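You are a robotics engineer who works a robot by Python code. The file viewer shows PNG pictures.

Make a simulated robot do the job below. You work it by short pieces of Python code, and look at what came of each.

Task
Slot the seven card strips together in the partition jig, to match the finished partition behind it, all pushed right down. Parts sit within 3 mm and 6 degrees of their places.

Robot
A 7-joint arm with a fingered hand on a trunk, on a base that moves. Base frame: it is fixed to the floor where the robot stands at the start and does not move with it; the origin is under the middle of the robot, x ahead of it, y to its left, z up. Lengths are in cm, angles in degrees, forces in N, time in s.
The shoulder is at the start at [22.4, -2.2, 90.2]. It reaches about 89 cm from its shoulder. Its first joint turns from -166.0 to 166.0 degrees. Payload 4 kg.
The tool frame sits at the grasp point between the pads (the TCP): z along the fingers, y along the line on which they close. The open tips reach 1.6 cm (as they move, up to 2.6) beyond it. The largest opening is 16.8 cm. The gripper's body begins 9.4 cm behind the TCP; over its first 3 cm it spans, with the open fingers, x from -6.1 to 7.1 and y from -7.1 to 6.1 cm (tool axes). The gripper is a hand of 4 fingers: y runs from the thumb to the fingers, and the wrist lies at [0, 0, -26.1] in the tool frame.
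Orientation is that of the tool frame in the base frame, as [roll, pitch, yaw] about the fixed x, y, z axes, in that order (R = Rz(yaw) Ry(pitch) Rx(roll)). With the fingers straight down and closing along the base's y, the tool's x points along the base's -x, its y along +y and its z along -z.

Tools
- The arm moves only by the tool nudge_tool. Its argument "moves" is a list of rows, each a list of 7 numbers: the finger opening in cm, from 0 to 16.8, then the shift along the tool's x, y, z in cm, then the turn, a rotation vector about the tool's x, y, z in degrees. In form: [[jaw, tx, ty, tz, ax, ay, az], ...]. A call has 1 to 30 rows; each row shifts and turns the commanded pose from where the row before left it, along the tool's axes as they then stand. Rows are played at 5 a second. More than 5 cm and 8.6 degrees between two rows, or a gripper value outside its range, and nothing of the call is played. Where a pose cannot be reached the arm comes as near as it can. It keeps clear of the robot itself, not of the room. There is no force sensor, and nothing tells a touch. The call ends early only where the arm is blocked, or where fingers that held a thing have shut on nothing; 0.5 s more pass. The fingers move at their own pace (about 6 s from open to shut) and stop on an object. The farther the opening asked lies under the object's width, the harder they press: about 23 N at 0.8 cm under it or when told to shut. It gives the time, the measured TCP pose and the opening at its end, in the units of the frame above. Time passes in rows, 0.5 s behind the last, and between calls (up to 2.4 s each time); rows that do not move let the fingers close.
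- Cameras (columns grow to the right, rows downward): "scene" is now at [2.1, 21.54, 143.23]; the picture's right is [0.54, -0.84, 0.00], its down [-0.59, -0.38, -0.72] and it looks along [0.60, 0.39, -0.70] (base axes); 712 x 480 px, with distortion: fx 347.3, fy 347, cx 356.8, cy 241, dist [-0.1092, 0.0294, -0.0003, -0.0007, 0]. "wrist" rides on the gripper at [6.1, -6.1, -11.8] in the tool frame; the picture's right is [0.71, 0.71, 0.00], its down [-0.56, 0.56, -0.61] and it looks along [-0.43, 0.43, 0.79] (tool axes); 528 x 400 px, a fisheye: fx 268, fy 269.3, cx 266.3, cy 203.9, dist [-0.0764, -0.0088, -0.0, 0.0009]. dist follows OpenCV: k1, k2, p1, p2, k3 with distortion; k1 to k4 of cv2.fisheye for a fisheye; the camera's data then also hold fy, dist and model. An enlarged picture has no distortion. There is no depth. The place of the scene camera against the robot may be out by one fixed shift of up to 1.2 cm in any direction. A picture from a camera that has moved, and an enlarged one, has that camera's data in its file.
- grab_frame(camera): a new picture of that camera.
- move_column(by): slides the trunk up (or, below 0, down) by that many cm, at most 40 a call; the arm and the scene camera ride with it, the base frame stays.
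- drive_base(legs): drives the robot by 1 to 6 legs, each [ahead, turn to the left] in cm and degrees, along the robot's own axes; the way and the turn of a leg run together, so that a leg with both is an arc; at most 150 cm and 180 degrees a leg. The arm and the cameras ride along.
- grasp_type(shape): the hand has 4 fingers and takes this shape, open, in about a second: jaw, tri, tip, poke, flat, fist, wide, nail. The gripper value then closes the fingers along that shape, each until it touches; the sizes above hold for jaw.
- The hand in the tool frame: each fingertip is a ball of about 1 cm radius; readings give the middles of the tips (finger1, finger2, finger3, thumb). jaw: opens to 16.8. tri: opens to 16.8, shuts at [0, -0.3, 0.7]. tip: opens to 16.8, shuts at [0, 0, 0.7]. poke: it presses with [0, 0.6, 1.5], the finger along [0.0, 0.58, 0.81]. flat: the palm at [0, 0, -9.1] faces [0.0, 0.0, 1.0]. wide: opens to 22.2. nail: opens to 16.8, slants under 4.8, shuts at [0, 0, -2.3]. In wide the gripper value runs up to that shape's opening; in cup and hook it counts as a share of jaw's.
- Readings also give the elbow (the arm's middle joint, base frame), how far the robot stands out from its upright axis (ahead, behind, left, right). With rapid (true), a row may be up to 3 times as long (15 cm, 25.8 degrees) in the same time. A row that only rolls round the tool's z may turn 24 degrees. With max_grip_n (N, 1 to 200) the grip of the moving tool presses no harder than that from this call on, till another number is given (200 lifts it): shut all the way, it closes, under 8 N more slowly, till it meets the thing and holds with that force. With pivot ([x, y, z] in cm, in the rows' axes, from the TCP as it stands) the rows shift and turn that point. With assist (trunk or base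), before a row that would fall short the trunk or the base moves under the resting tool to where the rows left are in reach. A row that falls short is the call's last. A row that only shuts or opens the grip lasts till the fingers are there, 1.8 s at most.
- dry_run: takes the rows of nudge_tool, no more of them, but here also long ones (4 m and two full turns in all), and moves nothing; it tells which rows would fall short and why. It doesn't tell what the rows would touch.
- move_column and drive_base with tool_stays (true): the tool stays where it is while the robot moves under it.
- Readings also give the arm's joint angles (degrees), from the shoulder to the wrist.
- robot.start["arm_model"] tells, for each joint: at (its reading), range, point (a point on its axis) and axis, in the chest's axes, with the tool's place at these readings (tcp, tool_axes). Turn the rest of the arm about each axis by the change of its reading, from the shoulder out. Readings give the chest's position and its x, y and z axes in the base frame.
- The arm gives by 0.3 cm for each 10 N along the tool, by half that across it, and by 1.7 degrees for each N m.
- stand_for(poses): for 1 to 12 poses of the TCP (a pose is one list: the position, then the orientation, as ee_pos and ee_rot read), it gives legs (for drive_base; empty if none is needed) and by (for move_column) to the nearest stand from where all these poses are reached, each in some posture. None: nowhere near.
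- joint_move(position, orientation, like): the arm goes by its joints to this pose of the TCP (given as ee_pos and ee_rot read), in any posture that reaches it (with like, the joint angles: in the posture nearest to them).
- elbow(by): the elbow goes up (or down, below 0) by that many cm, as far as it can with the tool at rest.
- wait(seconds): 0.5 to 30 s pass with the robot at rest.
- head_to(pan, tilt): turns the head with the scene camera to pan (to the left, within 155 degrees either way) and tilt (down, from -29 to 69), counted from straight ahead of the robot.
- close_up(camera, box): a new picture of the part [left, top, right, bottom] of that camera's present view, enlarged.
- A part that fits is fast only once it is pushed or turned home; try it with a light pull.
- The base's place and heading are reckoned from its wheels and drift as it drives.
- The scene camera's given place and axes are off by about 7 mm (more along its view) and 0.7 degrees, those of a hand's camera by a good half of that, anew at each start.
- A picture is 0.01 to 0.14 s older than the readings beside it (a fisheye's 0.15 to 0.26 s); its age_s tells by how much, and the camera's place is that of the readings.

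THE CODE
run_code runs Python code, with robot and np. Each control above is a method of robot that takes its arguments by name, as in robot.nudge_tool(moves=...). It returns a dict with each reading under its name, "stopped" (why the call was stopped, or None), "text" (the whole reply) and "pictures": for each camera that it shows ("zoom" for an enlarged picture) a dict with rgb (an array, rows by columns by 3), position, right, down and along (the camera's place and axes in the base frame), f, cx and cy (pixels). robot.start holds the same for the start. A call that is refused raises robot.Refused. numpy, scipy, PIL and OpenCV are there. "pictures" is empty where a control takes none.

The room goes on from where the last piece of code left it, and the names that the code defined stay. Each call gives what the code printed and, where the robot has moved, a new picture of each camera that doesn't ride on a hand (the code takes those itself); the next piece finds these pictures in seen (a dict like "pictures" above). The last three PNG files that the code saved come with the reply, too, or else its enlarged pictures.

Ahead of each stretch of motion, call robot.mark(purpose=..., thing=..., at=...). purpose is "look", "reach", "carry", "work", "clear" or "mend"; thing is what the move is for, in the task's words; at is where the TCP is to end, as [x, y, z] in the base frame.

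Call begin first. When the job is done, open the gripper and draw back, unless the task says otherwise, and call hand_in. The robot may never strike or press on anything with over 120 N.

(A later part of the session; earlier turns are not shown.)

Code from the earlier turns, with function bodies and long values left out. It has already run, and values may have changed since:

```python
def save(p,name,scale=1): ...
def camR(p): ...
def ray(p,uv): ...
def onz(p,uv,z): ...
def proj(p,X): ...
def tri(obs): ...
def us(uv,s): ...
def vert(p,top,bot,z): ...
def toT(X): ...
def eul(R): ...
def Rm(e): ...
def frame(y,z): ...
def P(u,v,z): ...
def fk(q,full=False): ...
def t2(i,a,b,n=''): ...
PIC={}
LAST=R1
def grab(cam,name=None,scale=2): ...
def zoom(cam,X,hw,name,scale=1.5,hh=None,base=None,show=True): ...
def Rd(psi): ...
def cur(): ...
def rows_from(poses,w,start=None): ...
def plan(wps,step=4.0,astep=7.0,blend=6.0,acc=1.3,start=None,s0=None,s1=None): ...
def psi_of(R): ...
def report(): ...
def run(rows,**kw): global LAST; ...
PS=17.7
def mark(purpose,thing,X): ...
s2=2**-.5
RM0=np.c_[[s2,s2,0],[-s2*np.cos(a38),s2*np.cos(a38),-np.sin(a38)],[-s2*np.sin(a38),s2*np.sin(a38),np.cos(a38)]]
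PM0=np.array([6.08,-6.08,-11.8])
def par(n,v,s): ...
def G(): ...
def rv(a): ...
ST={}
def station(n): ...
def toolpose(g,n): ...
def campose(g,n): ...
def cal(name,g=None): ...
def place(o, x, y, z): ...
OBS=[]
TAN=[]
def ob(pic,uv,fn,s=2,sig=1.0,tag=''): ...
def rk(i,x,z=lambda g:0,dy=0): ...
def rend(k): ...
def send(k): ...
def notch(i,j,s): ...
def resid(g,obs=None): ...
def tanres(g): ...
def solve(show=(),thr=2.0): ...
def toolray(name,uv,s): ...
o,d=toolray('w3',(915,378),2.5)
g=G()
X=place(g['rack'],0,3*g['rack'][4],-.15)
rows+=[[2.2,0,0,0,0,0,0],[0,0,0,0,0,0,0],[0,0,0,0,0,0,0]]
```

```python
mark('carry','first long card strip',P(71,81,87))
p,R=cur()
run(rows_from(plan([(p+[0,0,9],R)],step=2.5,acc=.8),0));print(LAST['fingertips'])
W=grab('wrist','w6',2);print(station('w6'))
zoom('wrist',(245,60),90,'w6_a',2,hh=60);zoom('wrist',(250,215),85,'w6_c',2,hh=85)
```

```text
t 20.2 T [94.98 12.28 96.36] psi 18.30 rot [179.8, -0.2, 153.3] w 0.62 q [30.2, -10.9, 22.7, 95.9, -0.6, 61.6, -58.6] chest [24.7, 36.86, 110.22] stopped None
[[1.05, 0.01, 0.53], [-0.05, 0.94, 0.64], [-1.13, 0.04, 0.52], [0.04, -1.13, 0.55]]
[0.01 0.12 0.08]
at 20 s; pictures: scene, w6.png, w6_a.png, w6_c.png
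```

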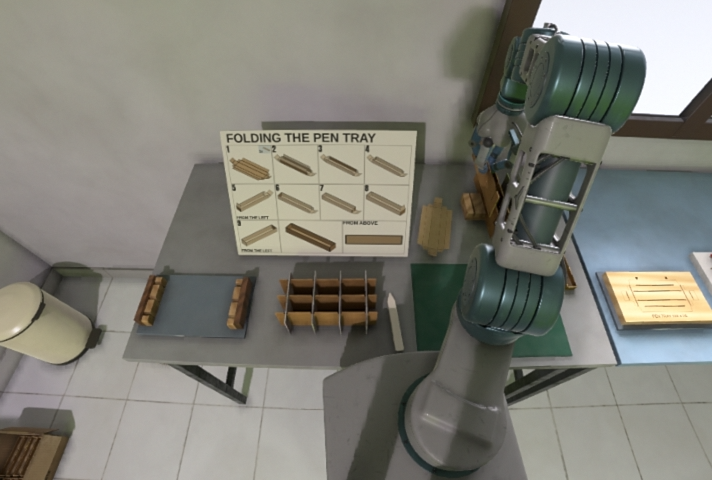

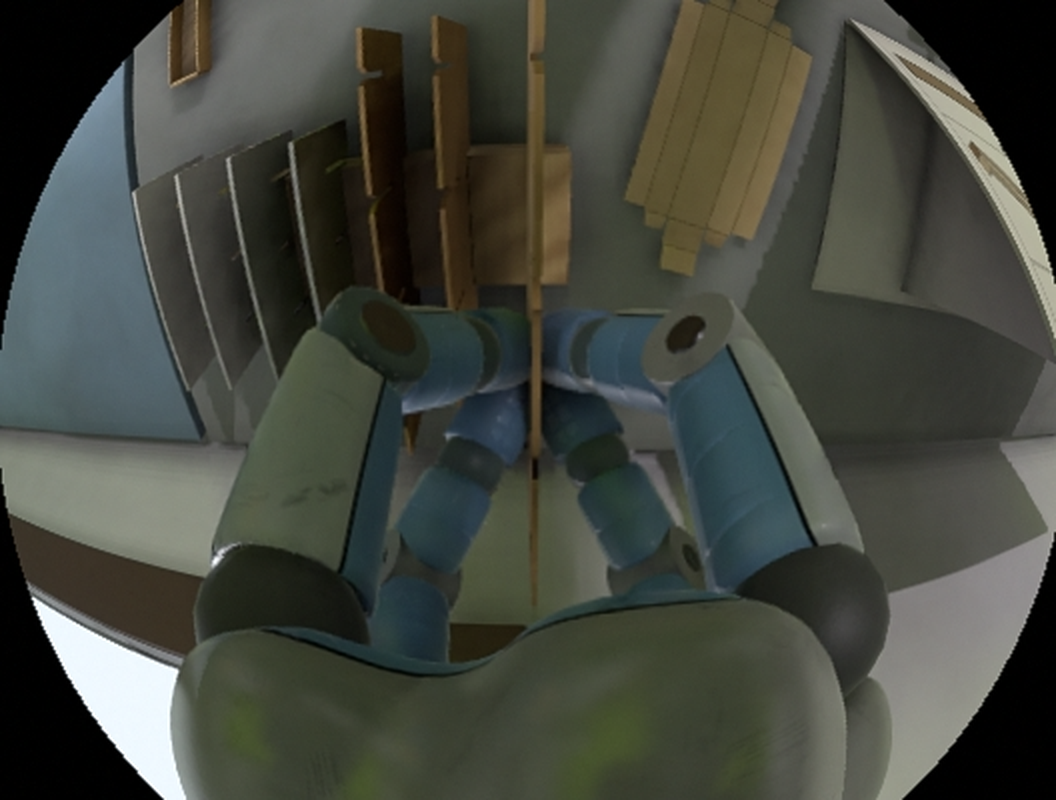

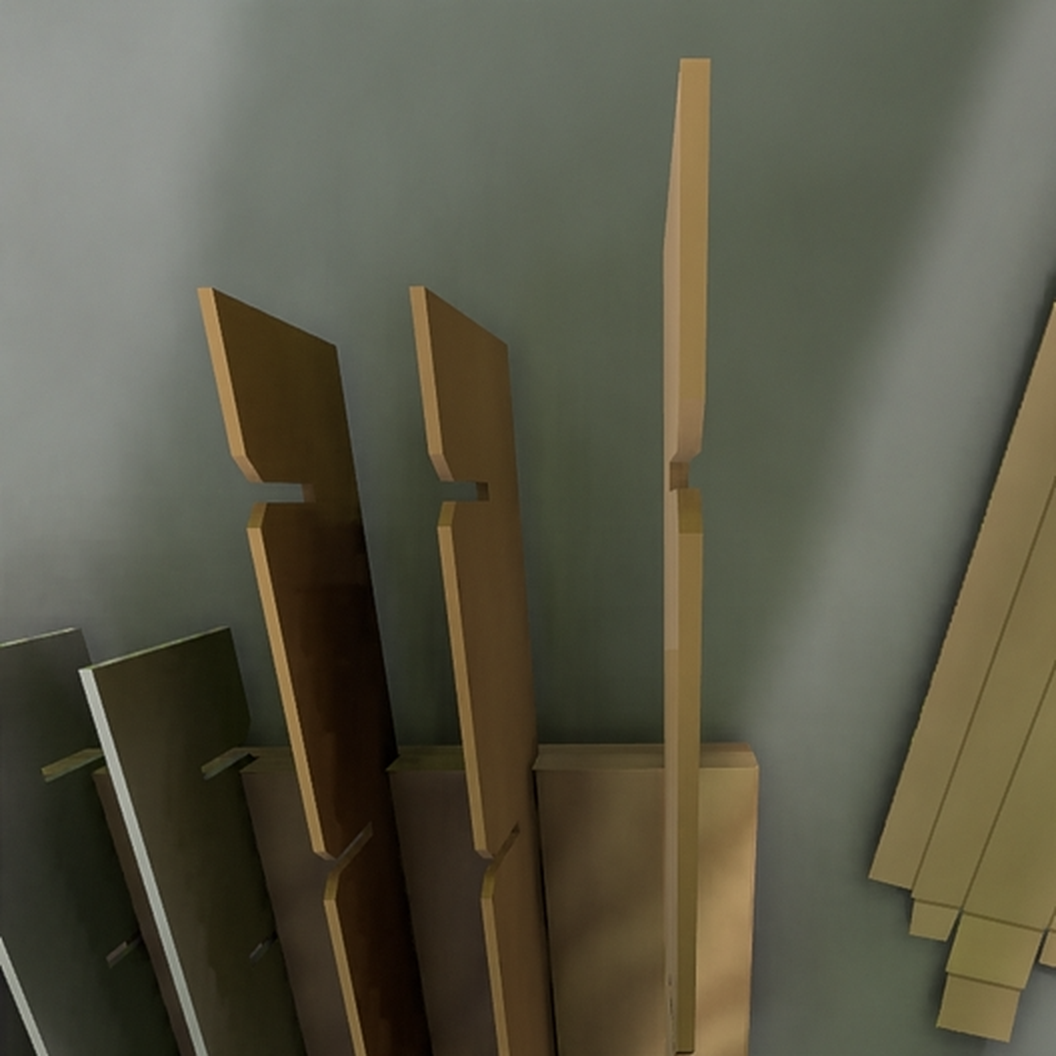

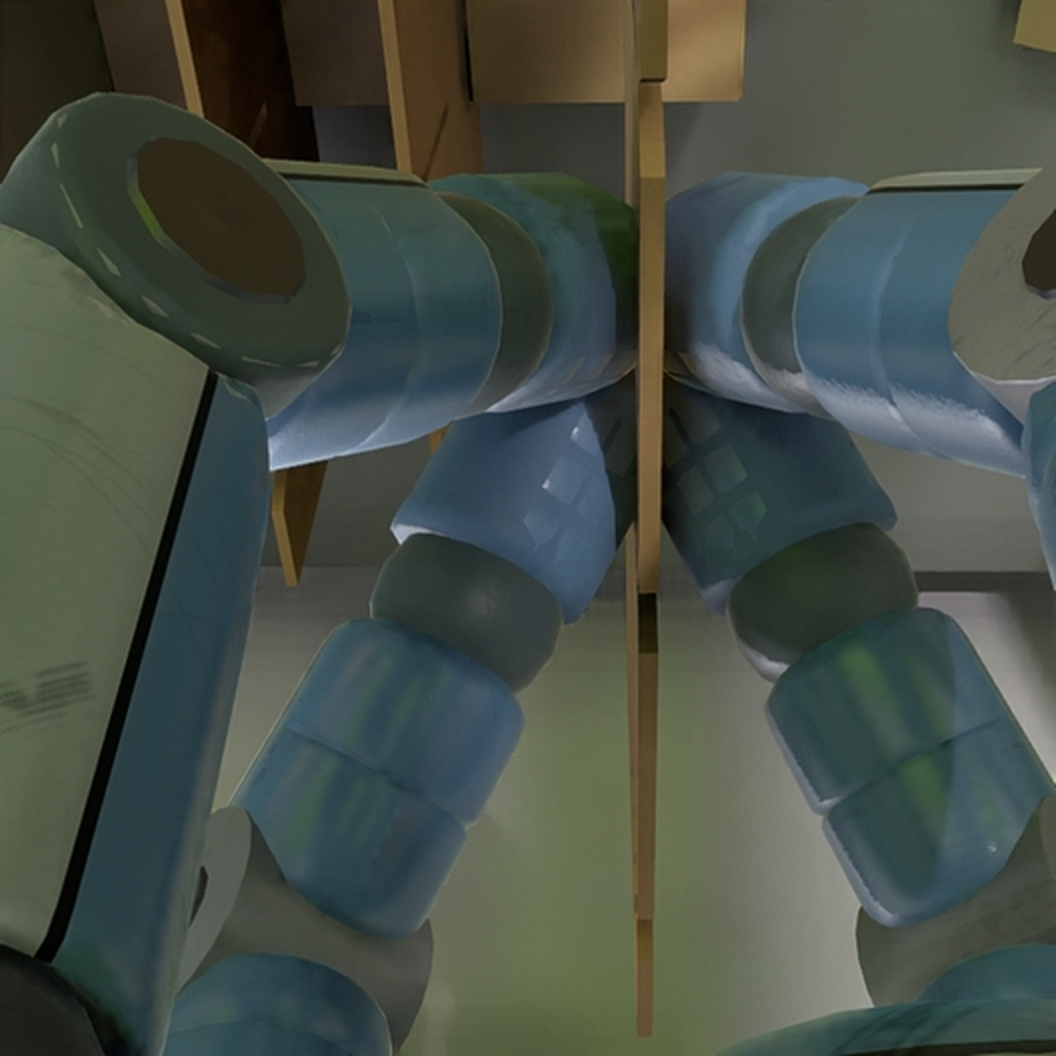

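```python
par('jig',[67,81,79.8,0.5],3)
for n,v in dict(yi=9,yw=10.55,yo=12,hb=3,hw=4,mj=.45,xe=5.9,xt=5.5).items(): par(n,v,1.0)
def jg(f): return lambda g: place(g['jig'],*f(g))
def jx(g,k): return [-g['xt'],-g['pg']-g['mj'],-g['pg']+g['mj'],-g['mj'],g['mj'],g['pg']-g['mj'],g['pg']+g['mj'],g['xt']][k]
def jtop(k,s,y='yi'): return jg(lambda g:(jx(g,k),s*g[y],g['hb']))
def jc(sx,s,y,z=None): return jg(lambda g:(sx*g['xe'],s*g[y],g[z] if z else 0))
for k,uv in enumerate([(218,661),(233,613),(250,573),(297,447),(313,409),(357,291),(372,254),(386,213)]): ob('s2_jig',uv,jtop(k,1),tag=f'L{k}')
for k,uv in enumerate([(1067,672),(1077,624),(1087,584),(1117,458),(1126,420),(1155,301),(1162,264),(1171,223)]): ob('s2_jig',uv,jtop(k,-1),tag=f'R{k}')
for k,uv in enumerate([(822,470),(765,502),(724,525),(577,611),(536,635),(395,715),(358,738),(307,767)]): ob('w2_jig',uv,jtop(k,-1),tag=f'R{k}')
for a,uv in [((-1,1,'yi'),(274,718)),((-1,1,'yw'),(203,717)),((-1,1,'yo'),(134,717)),((-1,1,'yo','hw'),(59,664)),((1,1,'yo','hw'),(252,191)),((-1,-1,'yi'),(1102,729)),((-1,-1,'yw'),(1169,729)),((-1,-1,'yo'),(1240,729)),((-1,-1,'yo','hw'),(1198,678)),((1,-1,'yo','hw'),(1297,203)),((1,-1,'yo'),(1333,268))]: ob('s2_jig',uv,jc(*a),tag=str(a))
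for a,uv in [((-1,-1,'yo'),(721,290)),((1,-1,'yo'),(194,611)),((-1,-1,'yo','hw'),(785,359)),((1,-1,'yo','hw'),(235,688))]: ob('w2_jig',uv,jc(*a),tag=str(a))
for k,uv in dict(b1n=(417,286),b2n=(204.5,288),g0n=(85.5,670),g0nb=(226,627),g1nb=(75,629)).items(): ob('w6_a',uv,rend(k),tag=k)
for (i,j,s),uv in {(1,0,-1):(434,455),(1,0,1):(444,526),(2,0,-1):(238,456),(2,0,1):(253.5,528),(1,1,-1):(479,849),(2,1,-1):(319,850)}.items(): ob('w6_a',uv,notch(i,j,s),tag=str((i,j,s)))
ob('w6_c',(292,584),rend('b2f'))
for (i,j,s),uv in {(1,0,-1):(363,336),(1,0,1):(390,473),(2,0,1):(38,476),(1,1,-1):(491,1002),(2,1,-1):(226,1005)}.items(): ob('w5_a',uv,notch(i,j,s),tag=str((i,j,s)))
ob('w5_a',(271,186),rk(2,lambda g:-g['Lb']/2,lambda g:-g['H'],.1),tag='b2nb');ob('w5_a',(542,184),rk(1,lambda g:-g['Lb']/2,lambda g:-g['H'],.1),tag='b1nb');ob('w5_c',(305,585),notch(1,2,-1))
solve('all')
sc=cal('s2');wc=cal('w2')
for a,b in [((220,131),(722,752)),((237,255),(823,488)),((409,256),(549,175))]: print('board',[toT(x) if i==0 else x for i,x in enumerate(tri([(sc,a),(wc,us(b,2.5))]))])
print(toT(onz(sc,(417,131),106.5)))
```

```text
its 5 rms 1.46 bad [('w6_a', 'b1n', [7.3, 0.8]), ('w6_a', 'b2n', [-2.1, 1.0]), ('w6_a', '(1, 0, -1)', [7.8, -0.5]), ('w6_a', '(1, 0, 1)', [6.7, -0.0]), ('w6_a', '(1, 1, -1)', [6.7, -1.0]), ('w5_a', '(1, 0, -1)', [10.3, 0.2]), ('w5_a', '(1, 0, 1)', [9.5, -0.0]), ('w5_a', '(2, 0, 1)', [-6.5, -0.1]), ('w5_a', '(1, 1, -1)', [7.8, -0.7]), ('w5_a', '(2, 1, -1)', [-5.0, -1.1]), ('w5_a', 'b2nb', [-3.5, 0.6]), ('w5_a', 'b1nb', [-5.1, 0.7]), ('w5_c', '', [8.3, -0.7])]
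mount [-0.44, 0.304, 0.583, 0.042, 0.051, 0.024] +- [0.04, 0.05, 0.11, 0.06, 0.11, 0.11]
scene [-0.666, -0.386, -1.353, -0.832, 0.533, 0.557] +- [0.23, 0.21, 0.18, 0.14, 0.16, 0.11]
Lb [20.995] +- [0.07]
Lg [12.051] +- [0.04]
H [6.956] +- [0.04]
pb [5.522] +- [0.02]
pg [3.823] +- [0.02]
m [0.43] +- [0.0]
rt [1.031] +- [0.02]
rack [95.202, 2.628, 87.375, 1.038, 3.212] +- [0.07, 0.04, 0.13, 0.14, 0.01]
sam [66.03, 49.498, 85.656, 0.757] +- [0.1, 0.1, 0.23, 0.12]
st_w2 [0.018, -0.01, 0.014, -0.015, -0.048, -0.002] +- [0.04, 0.04, 0.04, 0.06, 0.06, 0.06]
st_w3 [0.061, 0.04, 0.024, 0.125, -0.004, 0.053] +- [0.02, 0.02, 0.03, 0.06, 0.06, 0.05]
st_w4 [0.087, -0.088, 0.011, 0.045, 0.008, 0.011] +- [0.02, 0.02, 0.03, 0.06, 0.06, 0.05]
st_w5 [-0.099, 0.048, -0.021, -0.118, -0.029, 0.027] +- [0.02, 0.02, 0.03, 0.07, 0.06, 0.06]
st_w6 [-0.066, 0.011, -0.026, -0.001, 0.041, -0.088] +- [0.02, 0.03, 0.03, 0.06, 0.06, 0.06]
jig [66.322, 79.834, 79.723, -0.557] +- [0.15, 0.19, 0.25, 0.13]
yi [8.997] +- [0.04]
yw [10.499] +- [0.05]
yo [11.965] +- [0.05]
hb [2.594] +- [0.03]
hw [3.077] +- [0.04]
mj [0.438] +- [0.01]
xe [5.602] +- [0.02]
xt [5.326] +- [0.02]
board [array([[ 95.11,  72.73, 105.09]]), [0.18081001214851083, 0.1808100121485204]]
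board [array([[80.02, 73.17, 78.83]]), [0.20330344716699741, 0.2033034471669849]]
board [array([[79.58, 30.5 , 79.8 ]]), [0.13418894240632853, 0.13418894240633916]]
[[ 93.35  30.85 106.5 ]]
at 20 s; pictures: none, as the robot has not moved
```

```python
OBS[:]=[o for o in OBS if o[0][:2] not in('w5','w6')]
def rks(name,i,xf,bot=False,dy=0):
    # strip i in the rack with its own offsets: along, across at the top, across at the foot, yaw
    def f(g):
        d=g[name];x=xf(g)
        return place(g['rack'],x+d[0],(3-i)*g['rack'][4]+dy+(d[2] if bot else d[1])+x*np.radians(d[3]),-g['H'] if bot else 0)
    return f
par('r1',np.zeros(4),np.array([.2,.4,.2,.5]))
XN=lambda g:-g['Lb']/2;XF=lambda g:g['Lb']/2
def XS(j,s): return lambda g:(j-1.5)*g['pb']+s*g['m']
for k,uv in dict(b2n=(204.5,288),g0n=(85.5,670),g0nb=(226,627),g1nb=(75,629)).items(): ob('w6_a',uv,rend(k),tag=k)
ob('w6_a',(417,286),rks('r1',1,XN),tag='b1n');ob('w6_c',(292,584),rend('b2f'))
for pic,D in {'w6_a':{(1,0,-1):(434,455),(1,0,1):(444,526),(2,0,-1):(238,456),(2,0,1):(253.5,528),(1,1,-1):(479,849),(2,1,-1):(319,850)},'w5_a':{(1,0,-1):(363,336),(1,0,1):(390,473),(2,0,1):(38,476),(1,1,-1):(491,1002),(2,1,-1):(226,1005)},'w5_c':{(1,2,-1):(305,585)}}.items():
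    for (i,j,s),uv in D.items(): ob(pic,uv,notch(i,j,s) if i==2 else rks('r1',1,XS(j,s)),tag=str((i,j,s)))
ob('w5_a',(271,186),rk(2,XN,lambda g:-g['H'],.1),tag='b2nb');ob('w5_a',(542,184),rks('r1',1,XN,True,.1),tag='b1nb')
# a strip in the hand: frame at the middle of its top edge; x away from the camera, y to the picture's right, z up
RS0=np.c_[[-s2,s2,0],[s2,s2,0],[0,0,-1]]
print(np.linalg.det(RS0))
def held(st,hn,xf,z=0,dy=0):
    def f(g):
        p,R=toolpose(g,st);h=g[hn];return p+R@RS0@(h[:3]+rv(h[3:])@np.array([xf(g),dy,-z*g['H']]))
    return f
def newheld(hn): par(hn,np.zeros(6),np.array([1,1,1,5,5,5.]))
newheld('h6')
for pic,uv,xf,z,dy in [('w6_a',(695.5,58),XN,0,0),('w6_a',(690.5,533),XS(0,1),0,0),('w6_a',(664,258),XN,1,-.1),('w6_a',(680,489),lambda g:-1.5*g['pb']+.13,.5,0),('w6_c',(653,79),XS(1,-1),0,0),('w6_c',(652,177),XS(1,1),0,0),('w6_c',(648,593),XS(2,-1),0,0),('w6_c',(647.5,653),XS(2,1),0,0),('w6_c',(645.5,919),XS(3,-1),0,0),('w6_c',(644.5,1036),XF,0,0)]:
    ob(pic,uv,held('w6','h6',xf,z,dy),tag='held')
solve('all')
```

```text
1.0
its 3 rms 0.49 bad [('w6_a', 'held', [0.2, -3.3])]
mount [-0.455, 0.262, 0.551, 0.041, 0.208, 0.047] +- [0.04, 0.05, 0.11, 0.06, 0.11, 0.11]
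scene [-0.666, -0.443, -1.294, -0.837, 0.496, 0.507] +- [0.22, 0.21, 0.18, 0.14, 0.16, 0.11]
Lb [20.973] +- [0.07]
Lg [12.038] +- [0.04]
H [6.952] +- [0.04]
pb [5.517] +- [0.02]
pg [3.818] +- [0.02]
m [0.429] +- [0.0]
rt [1.031] +- [0.02]
rack [95.182, 2.694, 87.425, 1.11, 3.212] +- [0.07, 0.04, 0.13, 0.14, 0.01]
sam [65.969, 49.475, 85.777, 0.821] +- [0.1, 0.1, 0.22, 0.12]
st_w2 [0.028, -0.012, 0.027, -0.046, -0.104, -0.004] +- [0.04, 0.04, 0.04, 0.06, 0.06, 0.06]
st_w3 [0.047, 0.082, 0.035, 0.072, -0.0, 0.05] +- [0.02, 0.02, 0.03, 0.06, 0.06, 0.05]
st_w4 [0.064, -0.033, 0.022, 0.013, 0.002, 0.009] +- [0.02, 0.02, 0.03, 0.06, 0.06, 0.05]
st_w5 [-0.072, -0.02, -0.021, 0.006, -0.012, -0.022] +- [0.02, 0.02, 0.03, 0.07, 0.06, 0.06]
st_w6 [-0.065, -0.016, -0.061, 0.028, 0.038, -0.028] +- [0.02, 0.02, 0.03, 0.06, 0.06, 0.06]
jig [66.22, 79.773, 79.868, -0.498] +- [0.15, 0.19, 0.25, 0.13]
yi [8.986] +- [0.04]
yw [10.487] +- [0.05]
yo [11.951] +- [0.05]
hb [2.591] +- [0.03]
hw [3.072] +- [0.04]
mj [0.438] +- [0.01]
xe [5.595] +- [0.02]
xt [5.32] +- [0.02]
r1 [0.003, -0.304, 0.005, -0.125] +- [0.01, 0.02, 0.04, 0.13]
h6 [-0.014, 0.017, 0.205, -1.19, -0.238, -0.111] +- [0.07, 0.02, 0.12, 0.22, 0.12, 0.14]
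at 20 s; pictures: none, as the robot has not moved
```

```python
def clear(poses,L):
    worst=99;ws=99
    for p,R in poses:
        pts=[p+R@RS0@np.array([x,0,z]) for x in np.linspace(-L/2,L/2,9) for z in (0,-7)] if L else []
        pts+=[p+R@np.array(c) for c in [(0,0,1.7),(7,0,-4),(-7,0,-4),(0,7,-4),(0,-7,-4),(9,-9,-11)]]
        T=toT(np.array(pts));e=np.array([15.3,26.2]);Lb=np.linalg.norm(e);e=e/Lb
        q=T[:,[0,2]]-[79.7,79];s=np.clip(q@e,0,Lb);d=np.linalg.norm(q-s[:,None]*e,axis=1)
        worst=min(worst,np.hypot(d,np.maximum(0,np.maximum(30-T[:,1],T[:,1]-73.5))).min())
        ws=min(ws,np.linalg.norm(np.maximum(0,np.abs(T-[66,49.5,82.3])-[6,10.5,3.5]),axis=1).min())
    return round(worst,1),round(ws,1)
g=G();PJ=PS+90+g['jig'][3]
X=place(g['jig'],g['pg'],0,12)
poses=plan([(P(79,17,103),Rd(PS+38)),(P(77,50,103),Rd(PS+80)),(P(70.5,78,98),Rd(PJ)),(X,Rd(PJ))],blend=[12,14,5],step=4.2)
print(len(poses),clear(poses,21));print(robot.dry_run(moves=rows_from(poses,0))['text'])
```

```text
24 (np.float64(2.7), np.float64(6.6))
every row is in reach
fingertips at the last pose, as now bent (base frame): [[42.0, 96.2, 91.1], [41.6, 97.6, 91.1], [43.0, 98.1, 91.2], [43.4, 96.6, 91.2]]
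at 20 s; pictures: scene
```

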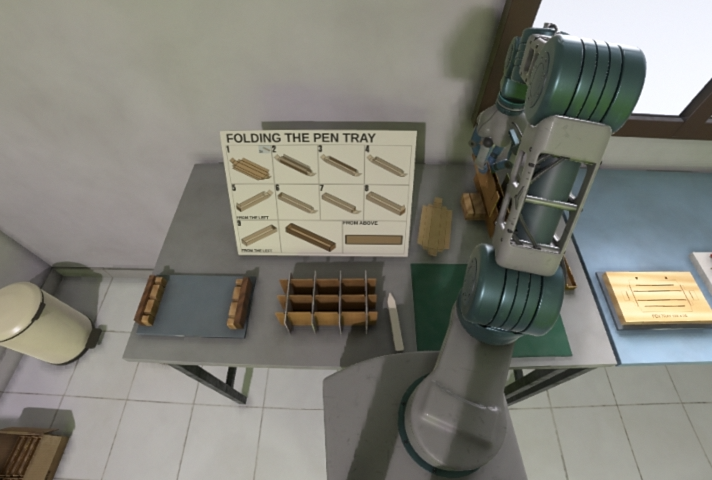

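```python
poses=plan([(P(77,14,104),Rd(PS+42)),(P(76,48,104),Rd(PS+82)),(P(70.5,78,98),Rd(PJ)),(X,Rd(PJ))],blend=[11,14,5],step=4.2)
c=clear(poses,21);t=robot.dry_run(moves=rows_from(poses,0))['text'];print(len(poses),c,t)
if min(c)>4.5 and t.startswith('every'):
    mark('carry','first long card strip',place(g['jig'],g['pg'],0,6.8))
    run(rows_from(poses,0));print(toT(X),PJ)
    W=grab('wrist','w7',2);print(station('w7'))
    zoom('wrist',(245,60),90,'w7_a',2,hh=60);zoom('wrist',(250,215),85,'w7_c',2,hh=85)
```

```text
25 (np.float64(5.3), np.float64(6.7)) every row is in reach
fingertips at the last pose, as now bent (base frame): [[42.0, 96.2, 91.1], [41.6, 97.6, 91.1], [43.0, 98.1, 91.2], [43.4, 96.6, 91.2]]
t 25.7 T [70.08 79.56 91.84] psi 107.20 rot [179.9, 0.0, -117.8] w 0.68 q [-29.7, -33.5, 35.4, 85.4, -0.1, 59.1, -65.3] chest [24.68, 36.88, 110.22] stopped None
[[70.04 79.74 91.87]] 107.2018314120375
[-0.11  0.08  0.08]
at 26 s; pictures: scene, w7.png, w7_a.png, w7_c.png
```

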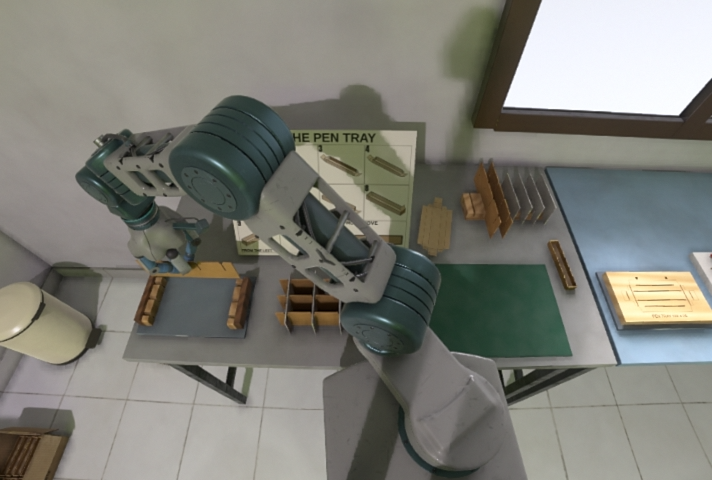

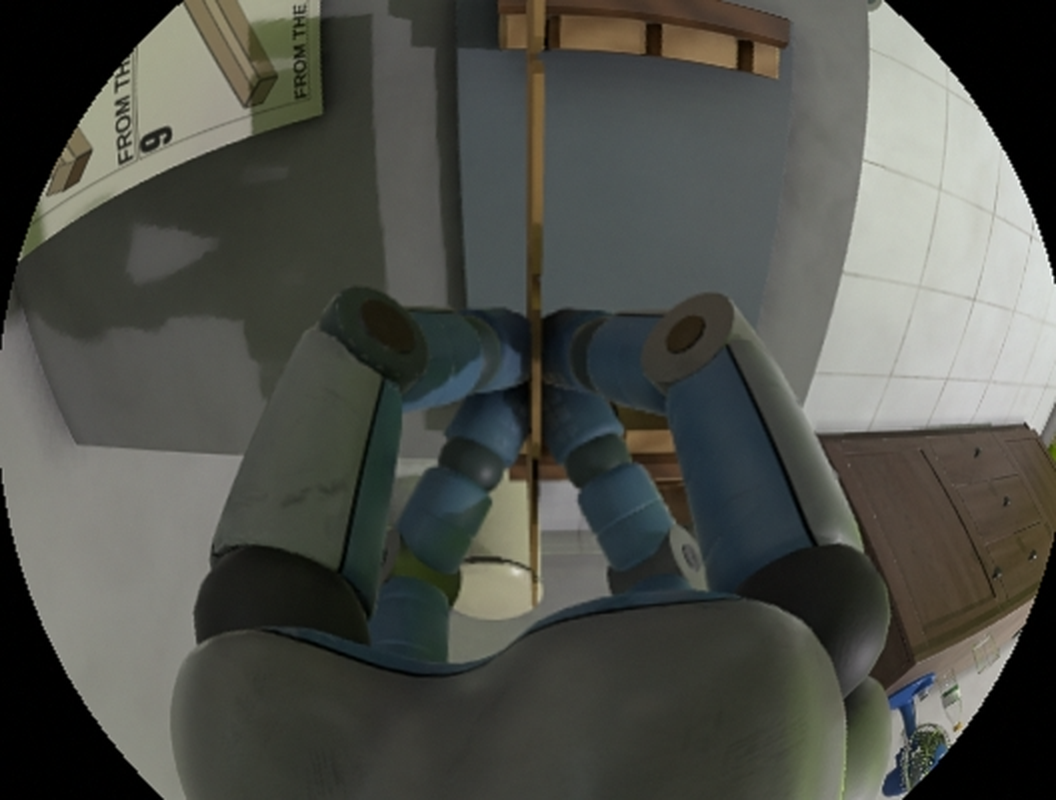

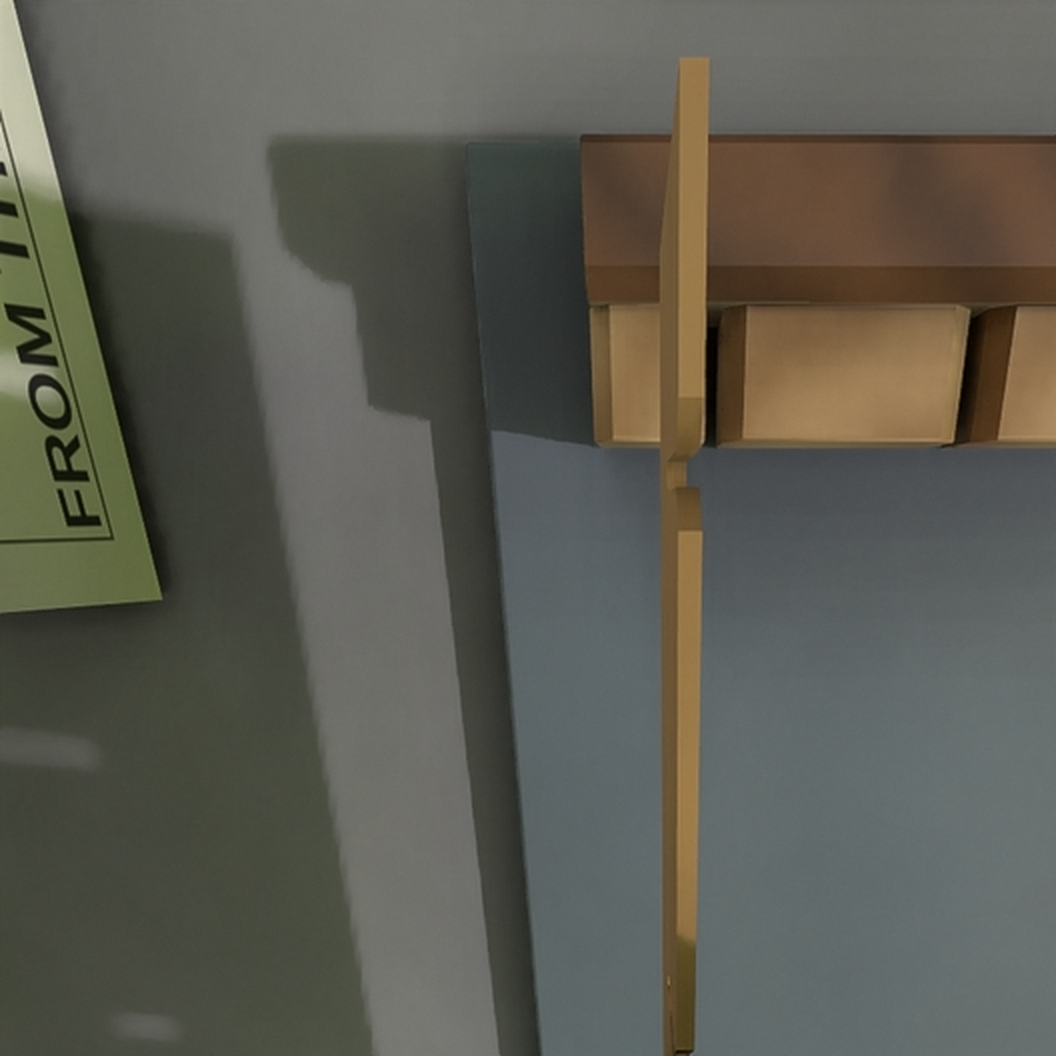

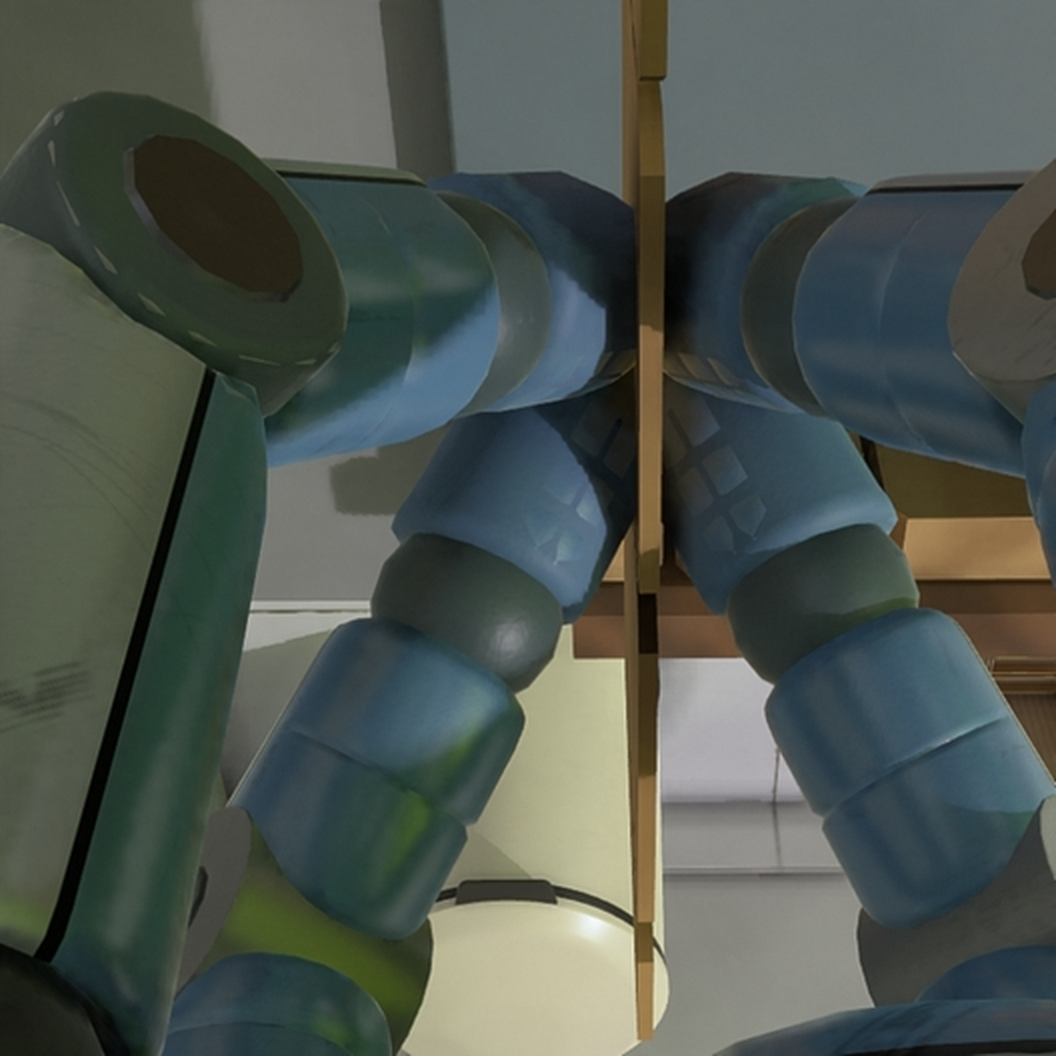

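```python
zoom('wrist',(325,30),78,'w7_b',2,hh=30);zoom('wrist',(295,225),48,'w7_d',2,hh=30)
zoom('scene',(192,292),66,'s7_jig',2)
print(PIC['s7_jig']['position']-PIC['s2']['position'],(camR(PIC['s7_jig'])-camR(PIC['s2']))*1000)
```

```text
[0.   0.02 0.  ] [[-0.2 -0.1  0. ]
 [-0.1  0.1 -0.2]
 [ 0.2  0.1 -0.1]]
at 26 s; pictures: w7_b.png, w7_d.png, s7_jig.png
```

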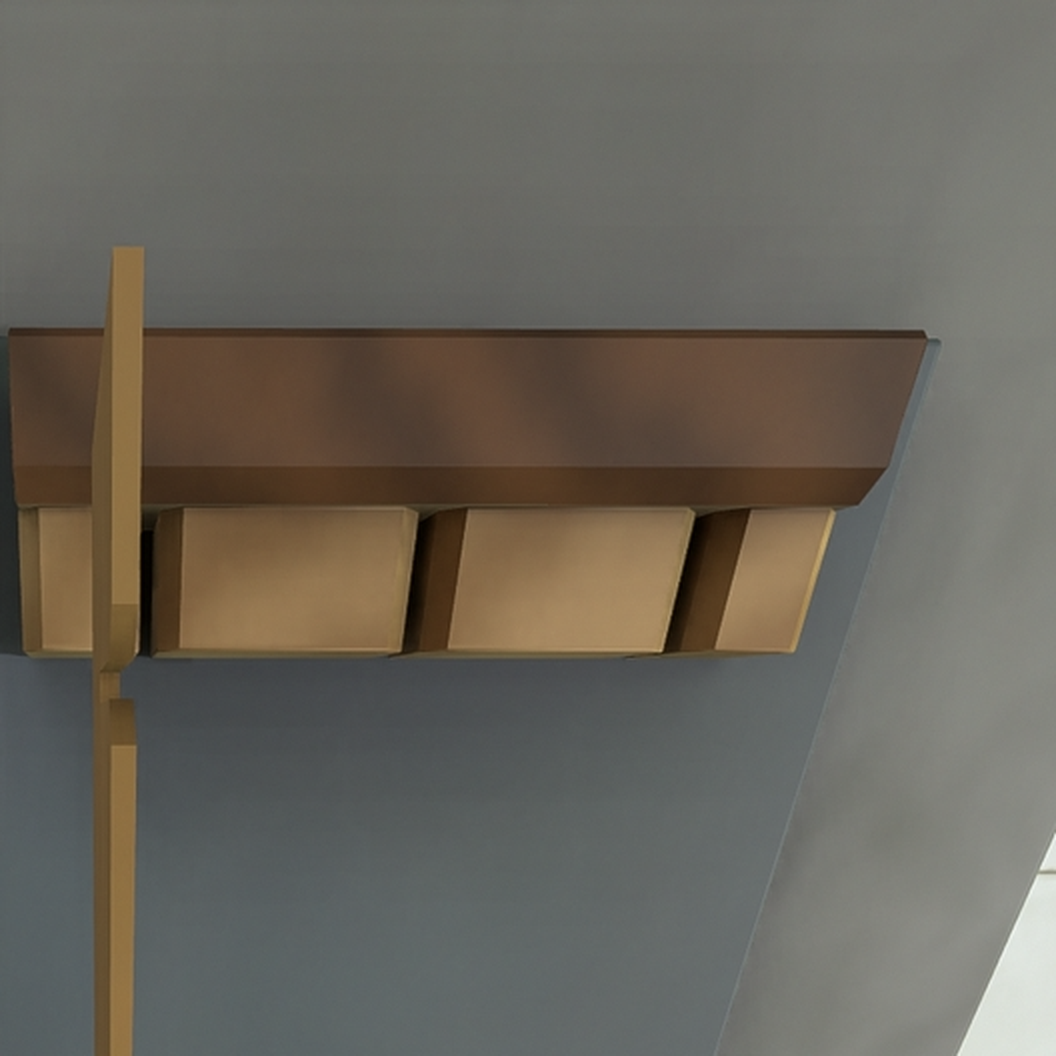

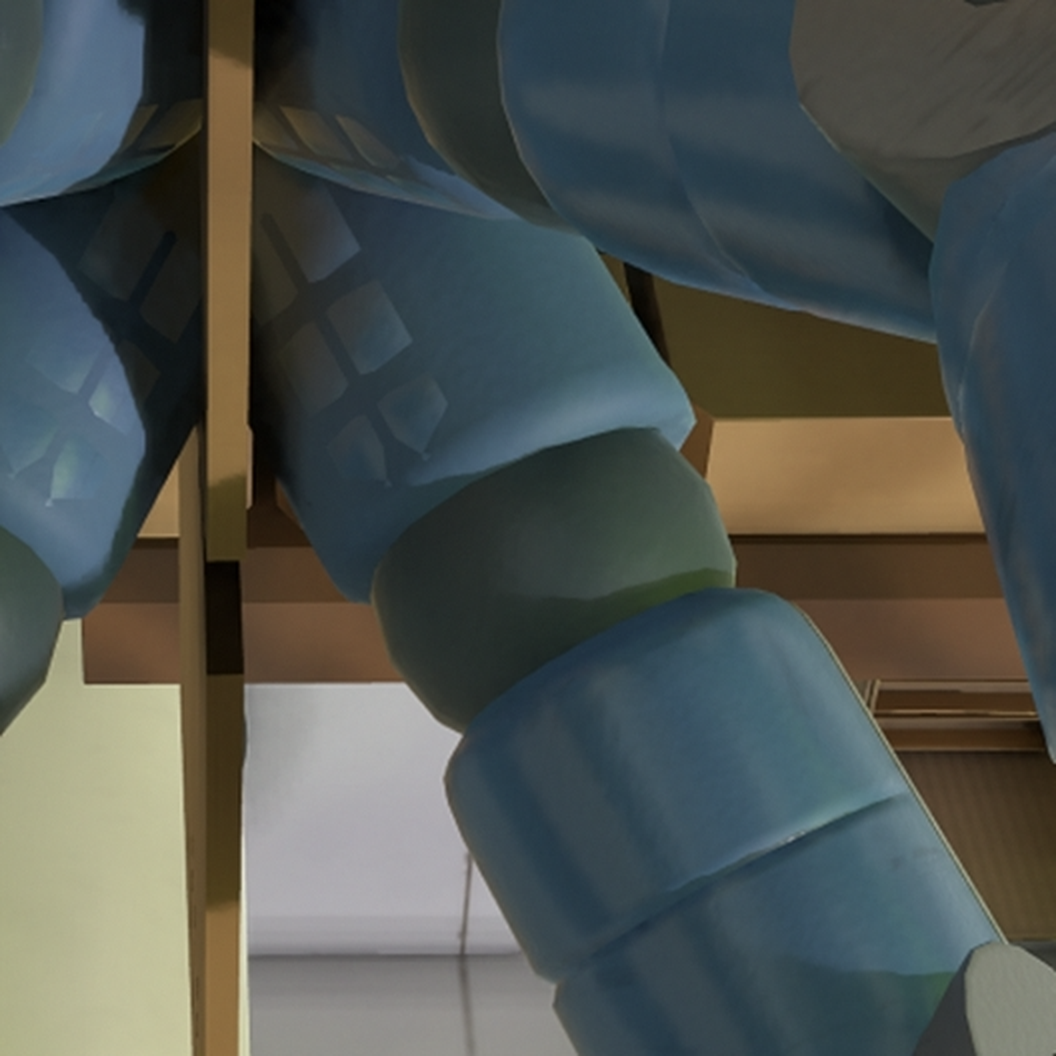

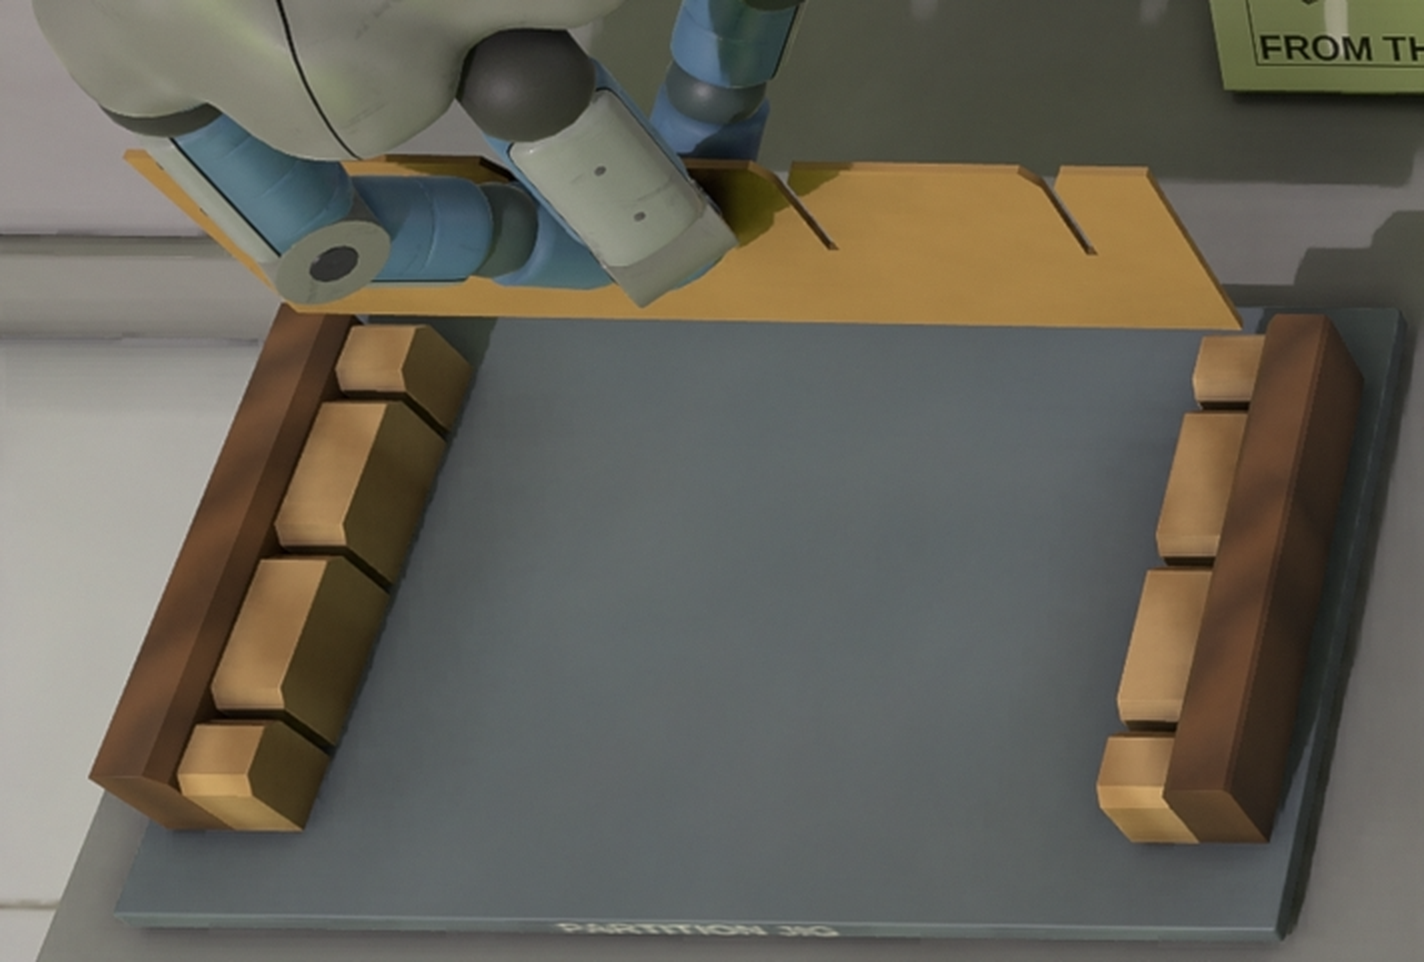

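```python
def campose(g,n):
    if n[0]=='w':
        p,R=toolpose(g,n);m=g['mount'];return p+R@(PM0+m[:3]),R@RM0@rv(m[3:])
    d=g['scene'];e=g.get('sc_'+n,np.zeros(3));return PIC['s2']['position']+d[:3],camR(PIC['s2'])@rv(d[3:]+e)
par('sc_s7',np.zeros(3),.03);par('yc',10.85,.5);par('hc',2.65,.5)
for k,uv in {7:(42,652),5:(179,652),3:(448,652),1:(718,652)}.items(): ob('w7_b',uv,jtop(k,-1),tag=f'R{k}')
for k,uv in {7:(38,507),5:(183,507),3:(468,508),1:(751,509)}.items(): ob('w7_b',uv,jtop(k,-1,'yw'),tag=f'Rw{k}')
for a,uv in [((1,-1,'yo','hw'),(10,328)),((-1,-1,'yo','hw'),(925,330)),((1,-1,'yc','hw'),(15,465)),((-1,-1,'yc','hw'),(887,468)),((1,-1,'yw','hc'),(18,504)),((-1,-1,'yw','hc'),(858,506))]: ob('w7_b',uv,jc(*a),tag=str(a))
ob('w7_d',(85,684),jc(1,1,'yo','hw'),sig=1.5,tag='far wall');ob('w7_d',(714,419),jtop(3,1),sig=1.5,tag='L3')
for k,uv in {0:(248,773),1:(263,726),3:(327,560),5:(387,403),7:(416,326)}.items(): ob('s7_jig',uv,jtop(k,1),tag=f'L{k}')
for k,uv in {1:(1108,737),3:(1147,571),5:(1186,414),7:(1202,337)}.items(): ob('s7_jig',uv,jtop(k,-1),tag=f'R{k}')
newheld('h7')
for pic,uv,xf,z,dy in [('w7_a',(695,57),XN,0,0),('w7_a',(690,531),XS(0,1),0,0),('w7_a',(691,397),XS(0,-1),0,0),('w7_a',(660,256),XN,1,-.1),('w7_c',(653,78),XS(1,-1),0,0),('w7_c',(652,177),XS(1,1),0,0),('w7_c',(648.5,593),XS(2,-1),0,0),('w7_c',(648,653),XS(2,1),0,0),('w7_c',(646,922),XS(3,-1),0,0),('w7_c',(645,1039),XF,0,0),
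   ('s7_jig',(1148,168),XN,0,-.1),('s7_jig',(1242,329),XN,1,.1),('s7_jig',(127,150),XF,0,-.1),('s7_jig',(297,312),XF,1,.1),('s7_jig',(1061,167),XS(0,-1),0,-.1),('s7_jig',(792,162),XS(1,-1),0,-.1)]:
    ob(pic,uv,held('w7','h7',xf,z,dy),tag='held')
solve('all')
def strip_pose(st,hn):
    g=G();p,R=toolpose(g,st);h=g[hn];return p+R@RS0@h[:3],R@RS0@rv(h[3:])
def injig(X):
    g=G();T=toT(X)-g['jig'][:3];return T@rv([0,0,g['jig'][3]])
g=G()
for z in (0,1): print(injig(np.array([held('w7','h7',xf,z)(g) for xf in (XN,XF)])))
```

```text
its 3 rms 0.5 bad [('w2_sam', 'b0rb', [-2.3, 0.1]), ('w6_a', 'held', [0.2, -3.1])]
mount [-0.349, 0.071, 0.214, 0.045, 0.463, -0.034] +- [0.04, 0.04, 0.09, 0.05, 0.07, 0.07]
scene [-0.591, -0.934, -0.67, -0.983, 0.194, 0.344] +- [0.16, 0.13, 0.13, 0.12, 0.11, 0.06]
Lb [20.926] +- [0.03]
Lg [12.006] +- [0.02]
H [6.974] +- [0.03]
pb [5.505] +- [0.01]
pg [3.808] +- [0.01]
m [0.428] +- [0.0]
rt [1.03] +- [0.02]
rack [94.989, 2.75, 87.784, 1.336, 3.202] +- [0.06, 0.03, 0.1, 0.08, 0.01]
sam [65.626, 49.323, 86.459, 1.052] +- [0.04, 0.04, 0.12, 0.07]
st_w2 [-0.014, -0.025, 0.13, -0.006, -0.035, 0.008] +- [0.04, 0.04, 0.03, 0.05, 0.06, 0.05]
st_w3 [0.048, 0.084, 0.013, 0.061, -0.004, 0.06] +- [0.02, 0.02, 0.03, 0.06, 0.06, 0.05]
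st_w4 [0.056, -0.012, 0.015, 0.0, -0.002, 0.015] +- [0.02, 0.02, 0.02, 0.06, 0.06, 0.05]
st_w5 [-0.079, 0.005, -0.02, 0.007, -0.022, -0.028] +- [0.02, 0.02, 0.03, 0.07, 0.06, 0.06]
st_w6 [-0.067, -0.008, -0.066, 0.033, 0.037, -0.027] +- [0.02, 0.02, 0.03, 0.06, 0.06, 0.06]
jig [65.74, 79.616, 80.571, -0.279] +- [0.04, 0.07, 0.13, 0.08]
yi [8.995] +- [0.02]
yw [10.472] +- [0.02]
yo [11.978] +- [0.02]
hb [2.573] +- [0.03]
hw [3.079] +- [0.04]
mj [0.437] +- [0.01]
xe [5.578] +- [0.01]
xt [5.305] +- [0.01]
r1 [0.005, -0.309, 0.008, -0.146] +- [0.01, 0.02, 0.04, 0.13]
h6 [-0.243, 0.016, 0.568, -1.031, -0.23, 0.109] +- [0.05, 0.02, 0.1, 0.21, 0.12, 0.09]
st_w7 [0.057, -0.041, -0.071, -0.002, -0.05, -0.009] +- [0.04, 0.04, 0.04, 0.06, 0.07, 0.06]
sc_s7 [0.009, -0.001, -0.005] +- [0.02, 0.01, 0.03]
yc [10.802] +- [0.03]
hc [2.723] +- [0.06]
h7 [-0.252, 0.018, 0.576, -1.46, -0.405, 0.132] +- [0.05, 0.02, 0.1, 0.19, 0.1, 0.09]
[[  4.3  -10.75  11.73]
 [  4.34  10.18  11.89]]
[[  4.47 -10.69   4.76]
 [  4.52  10.23   4.92]]
at 26 s; pictures: none, as the robot has not moved
```

```python
REG={'w2':'regM','w7':'regJ'}
par('regM',np.zeros(6),np.array([.2]*3+[.2]*3));par('regJ',np.zeros(6),np.array([.2]*3+[.1]*3))
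def toolpose(g,n):
    d=g['st_'+n]+(g[REG[n]] if n in REG else 0);return ST[n][0]+d[:3],rv(d[3:])@ST[n][1]
solve('all');print(tanres(G()))
g=G()
for z in (0,1): print(injig(np.array([held('w7','h7',xf,z)(g) for xf in (XN,XF)])))
```

```text
its 1 rms 0.49 bad [('w2_sam', 'b0rb', [-2.0, 0.2]), ('w6_a', 'held', [0.2, -3.0])]
mount [-0.517, 0.237, 0.596, 0.036, 0.465, -0.005] +- [0.05, 0.05, 0.11, 0.06, 0.12, 0.13]
scene [-0.579, -0.729, -0.932, -0.979, 0.251, 0.36] +- [0.21, 0.2, 0.2, 0.12, 0.13, 0.12]
Lb [20.992] +- [0.06]
Lg [12.045] +- [0.04]
H [6.998] +- [0.03]
pb [5.523] +- [0.02]
pg [3.82] +- [0.01]
m [0.43] +- [0.0]
rt [1.031] +- [0.02]
rack [95.253, 2.707, 87.364, 1.31, 3.213] +- [0.08, 0.04, 0.13, 0.15, 0.01]
sam [65.807, 49.465, 85.992, 1.03] +- [0.11, 0.11, 0.2, 0.14]
st_w2 [-0.0, -0.005, 0.01, -0.002, -0.016, 0.001] +- [0.04, 0.04, 0.04, 0.07, 0.07, 0.07]
st_w3 [0.056, 0.068, 0.046, 0.036, -0.012, 0.056] +- [0.02, 0.02, 0.03, 0.06, 0.06, 0.05]
st_w4 [0.066, -0.027, 0.023, -0.011, -0.001, 0.013] +- [0.02, 0.02, 0.03, 0.06, 0.06, 0.05]
st_w5 [-0.071, -0.009, -0.02, 0.004, -0.02, -0.021] +- [0.02, 0.02, 0.03, 0.07, 0.06, 0.06]
st_w6 [-0.059, -0.026, -0.052, 0.016, 0.035, -0.022] +- [0.02, 0.02, 0.03, 0.06, 0.06, 0.06]
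jig [65.942, 79.847, 80.073, -0.309] +- [0.16, 0.18, 0.22, 0.15]
yi [9.016] +- [0.03]
yw [10.497] +- [0.04]
yo [12.006] +- [0.04]
hb [2.58] +- [0.03]
hw [3.083] +- [0.04]
mj [0.436] +- [0.01]
xe [5.595] +- [0.02]
xt [5.322] +- [0.02]
r1 [0.004, -0.309, 0.012, -0.134] +- [0.01, 0.02, 0.04, 0.13]
h6 [0.021, 0.017, 0.151, -1.014, -0.237, 0.088] +- [0.07, 0.02, 0.12, 0.22, 0.12, 0.16]
st_w7 [0.011, -0.0, -0.006, -0.006, -0.016, -0.009] +- [0.04, 0.04, 0.04, 0.06, 0.07, 0.06]
sc_s7 [0.007, 0.002, -0.004] +- [0.02, 0.01, 0.03]
yc [10.827] +- [0.04]
hc [2.715] +- [0.06]
h7 [0.012, 0.019, 0.163, -1.462, -0.4, 0.109] +- [0.07, 0.02, 0.12, 0.19, 0.1, 0.16]
regM [-0.012, -0.126, 0.243, -0.018, -0.129, 0.01] +- [0.11, 0.11, 0.11, 0.12, 0.12, 0.1]
regJ [0.263, -0.002, -0.14, -0.013, -0.032, -0.018] +- [0.16, 0.15, 0.15, 0.08, 0.09, 0.08]
[-0.    0.7   0.39 -0.25  0.91  0.17 -0.4  -0.12 -0.87  0.19 -0.36 -0.47 -0.08  0.74  0.13 -0.04  0.47  0.06  0.39  0.   -0.42  0.28 -0.54 -0.89]
[[  4.31 -10.78  11.75]
 [  4.36  10.22  11.9 ]]
[[  4.49 -10.72   4.75]
 [  4.54  10.27   4.91]]
at 26 s; pictures: none, as the robot has not moved
```

```python
def tool_for(hn,x,y,zb,along):
    g=G();h=g[hn];O=place(g['jig'],x,y,zb+g['H']);Rs=rv([0,0,PS+g['jig'][3]+along])
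    R=Rs@rv(h[3:]).T@RS0.T;return O-R@RS0@h[:3],R
def go(st,wps,w,**kw):
    s=toolpose(G(),st);return rows_from(plan(wps,start=s,**kw),w,start=s)
g=G()
run(go('w7',[tool_for('h7',g['pg'],0,3.55,90)],0,step=.8,acc=.5))
def snap(n,reg=None):
    W=grab('wrist',None);PIC['w%d'%n]=W;station('w%d'%n)
    if reg: REG['w%d'%n]=reg
    return W
W=snap(8,'regJ')
zoom('wrist',(300,40),70,'w8_a',2,hh=40);zoom('wrist',(268,250),55,'w8_c',2,hh=55);zoom('scene',(192,292),66,'s8_jig',2)
```

```text
t 26.9 T [69.41 79.76 90.37] psi 107.50 rot [179.6, -1.1, -117.5] w 0.68 q [-30.0, -33.1, 37.4, 85.2, -1.8, 58.2, -64.3] chest [24.68, 36.87, 110.22] stopped None
at 27 s; pictures: scene, w8_a.png, w8_c.png, s8_jig.png
```

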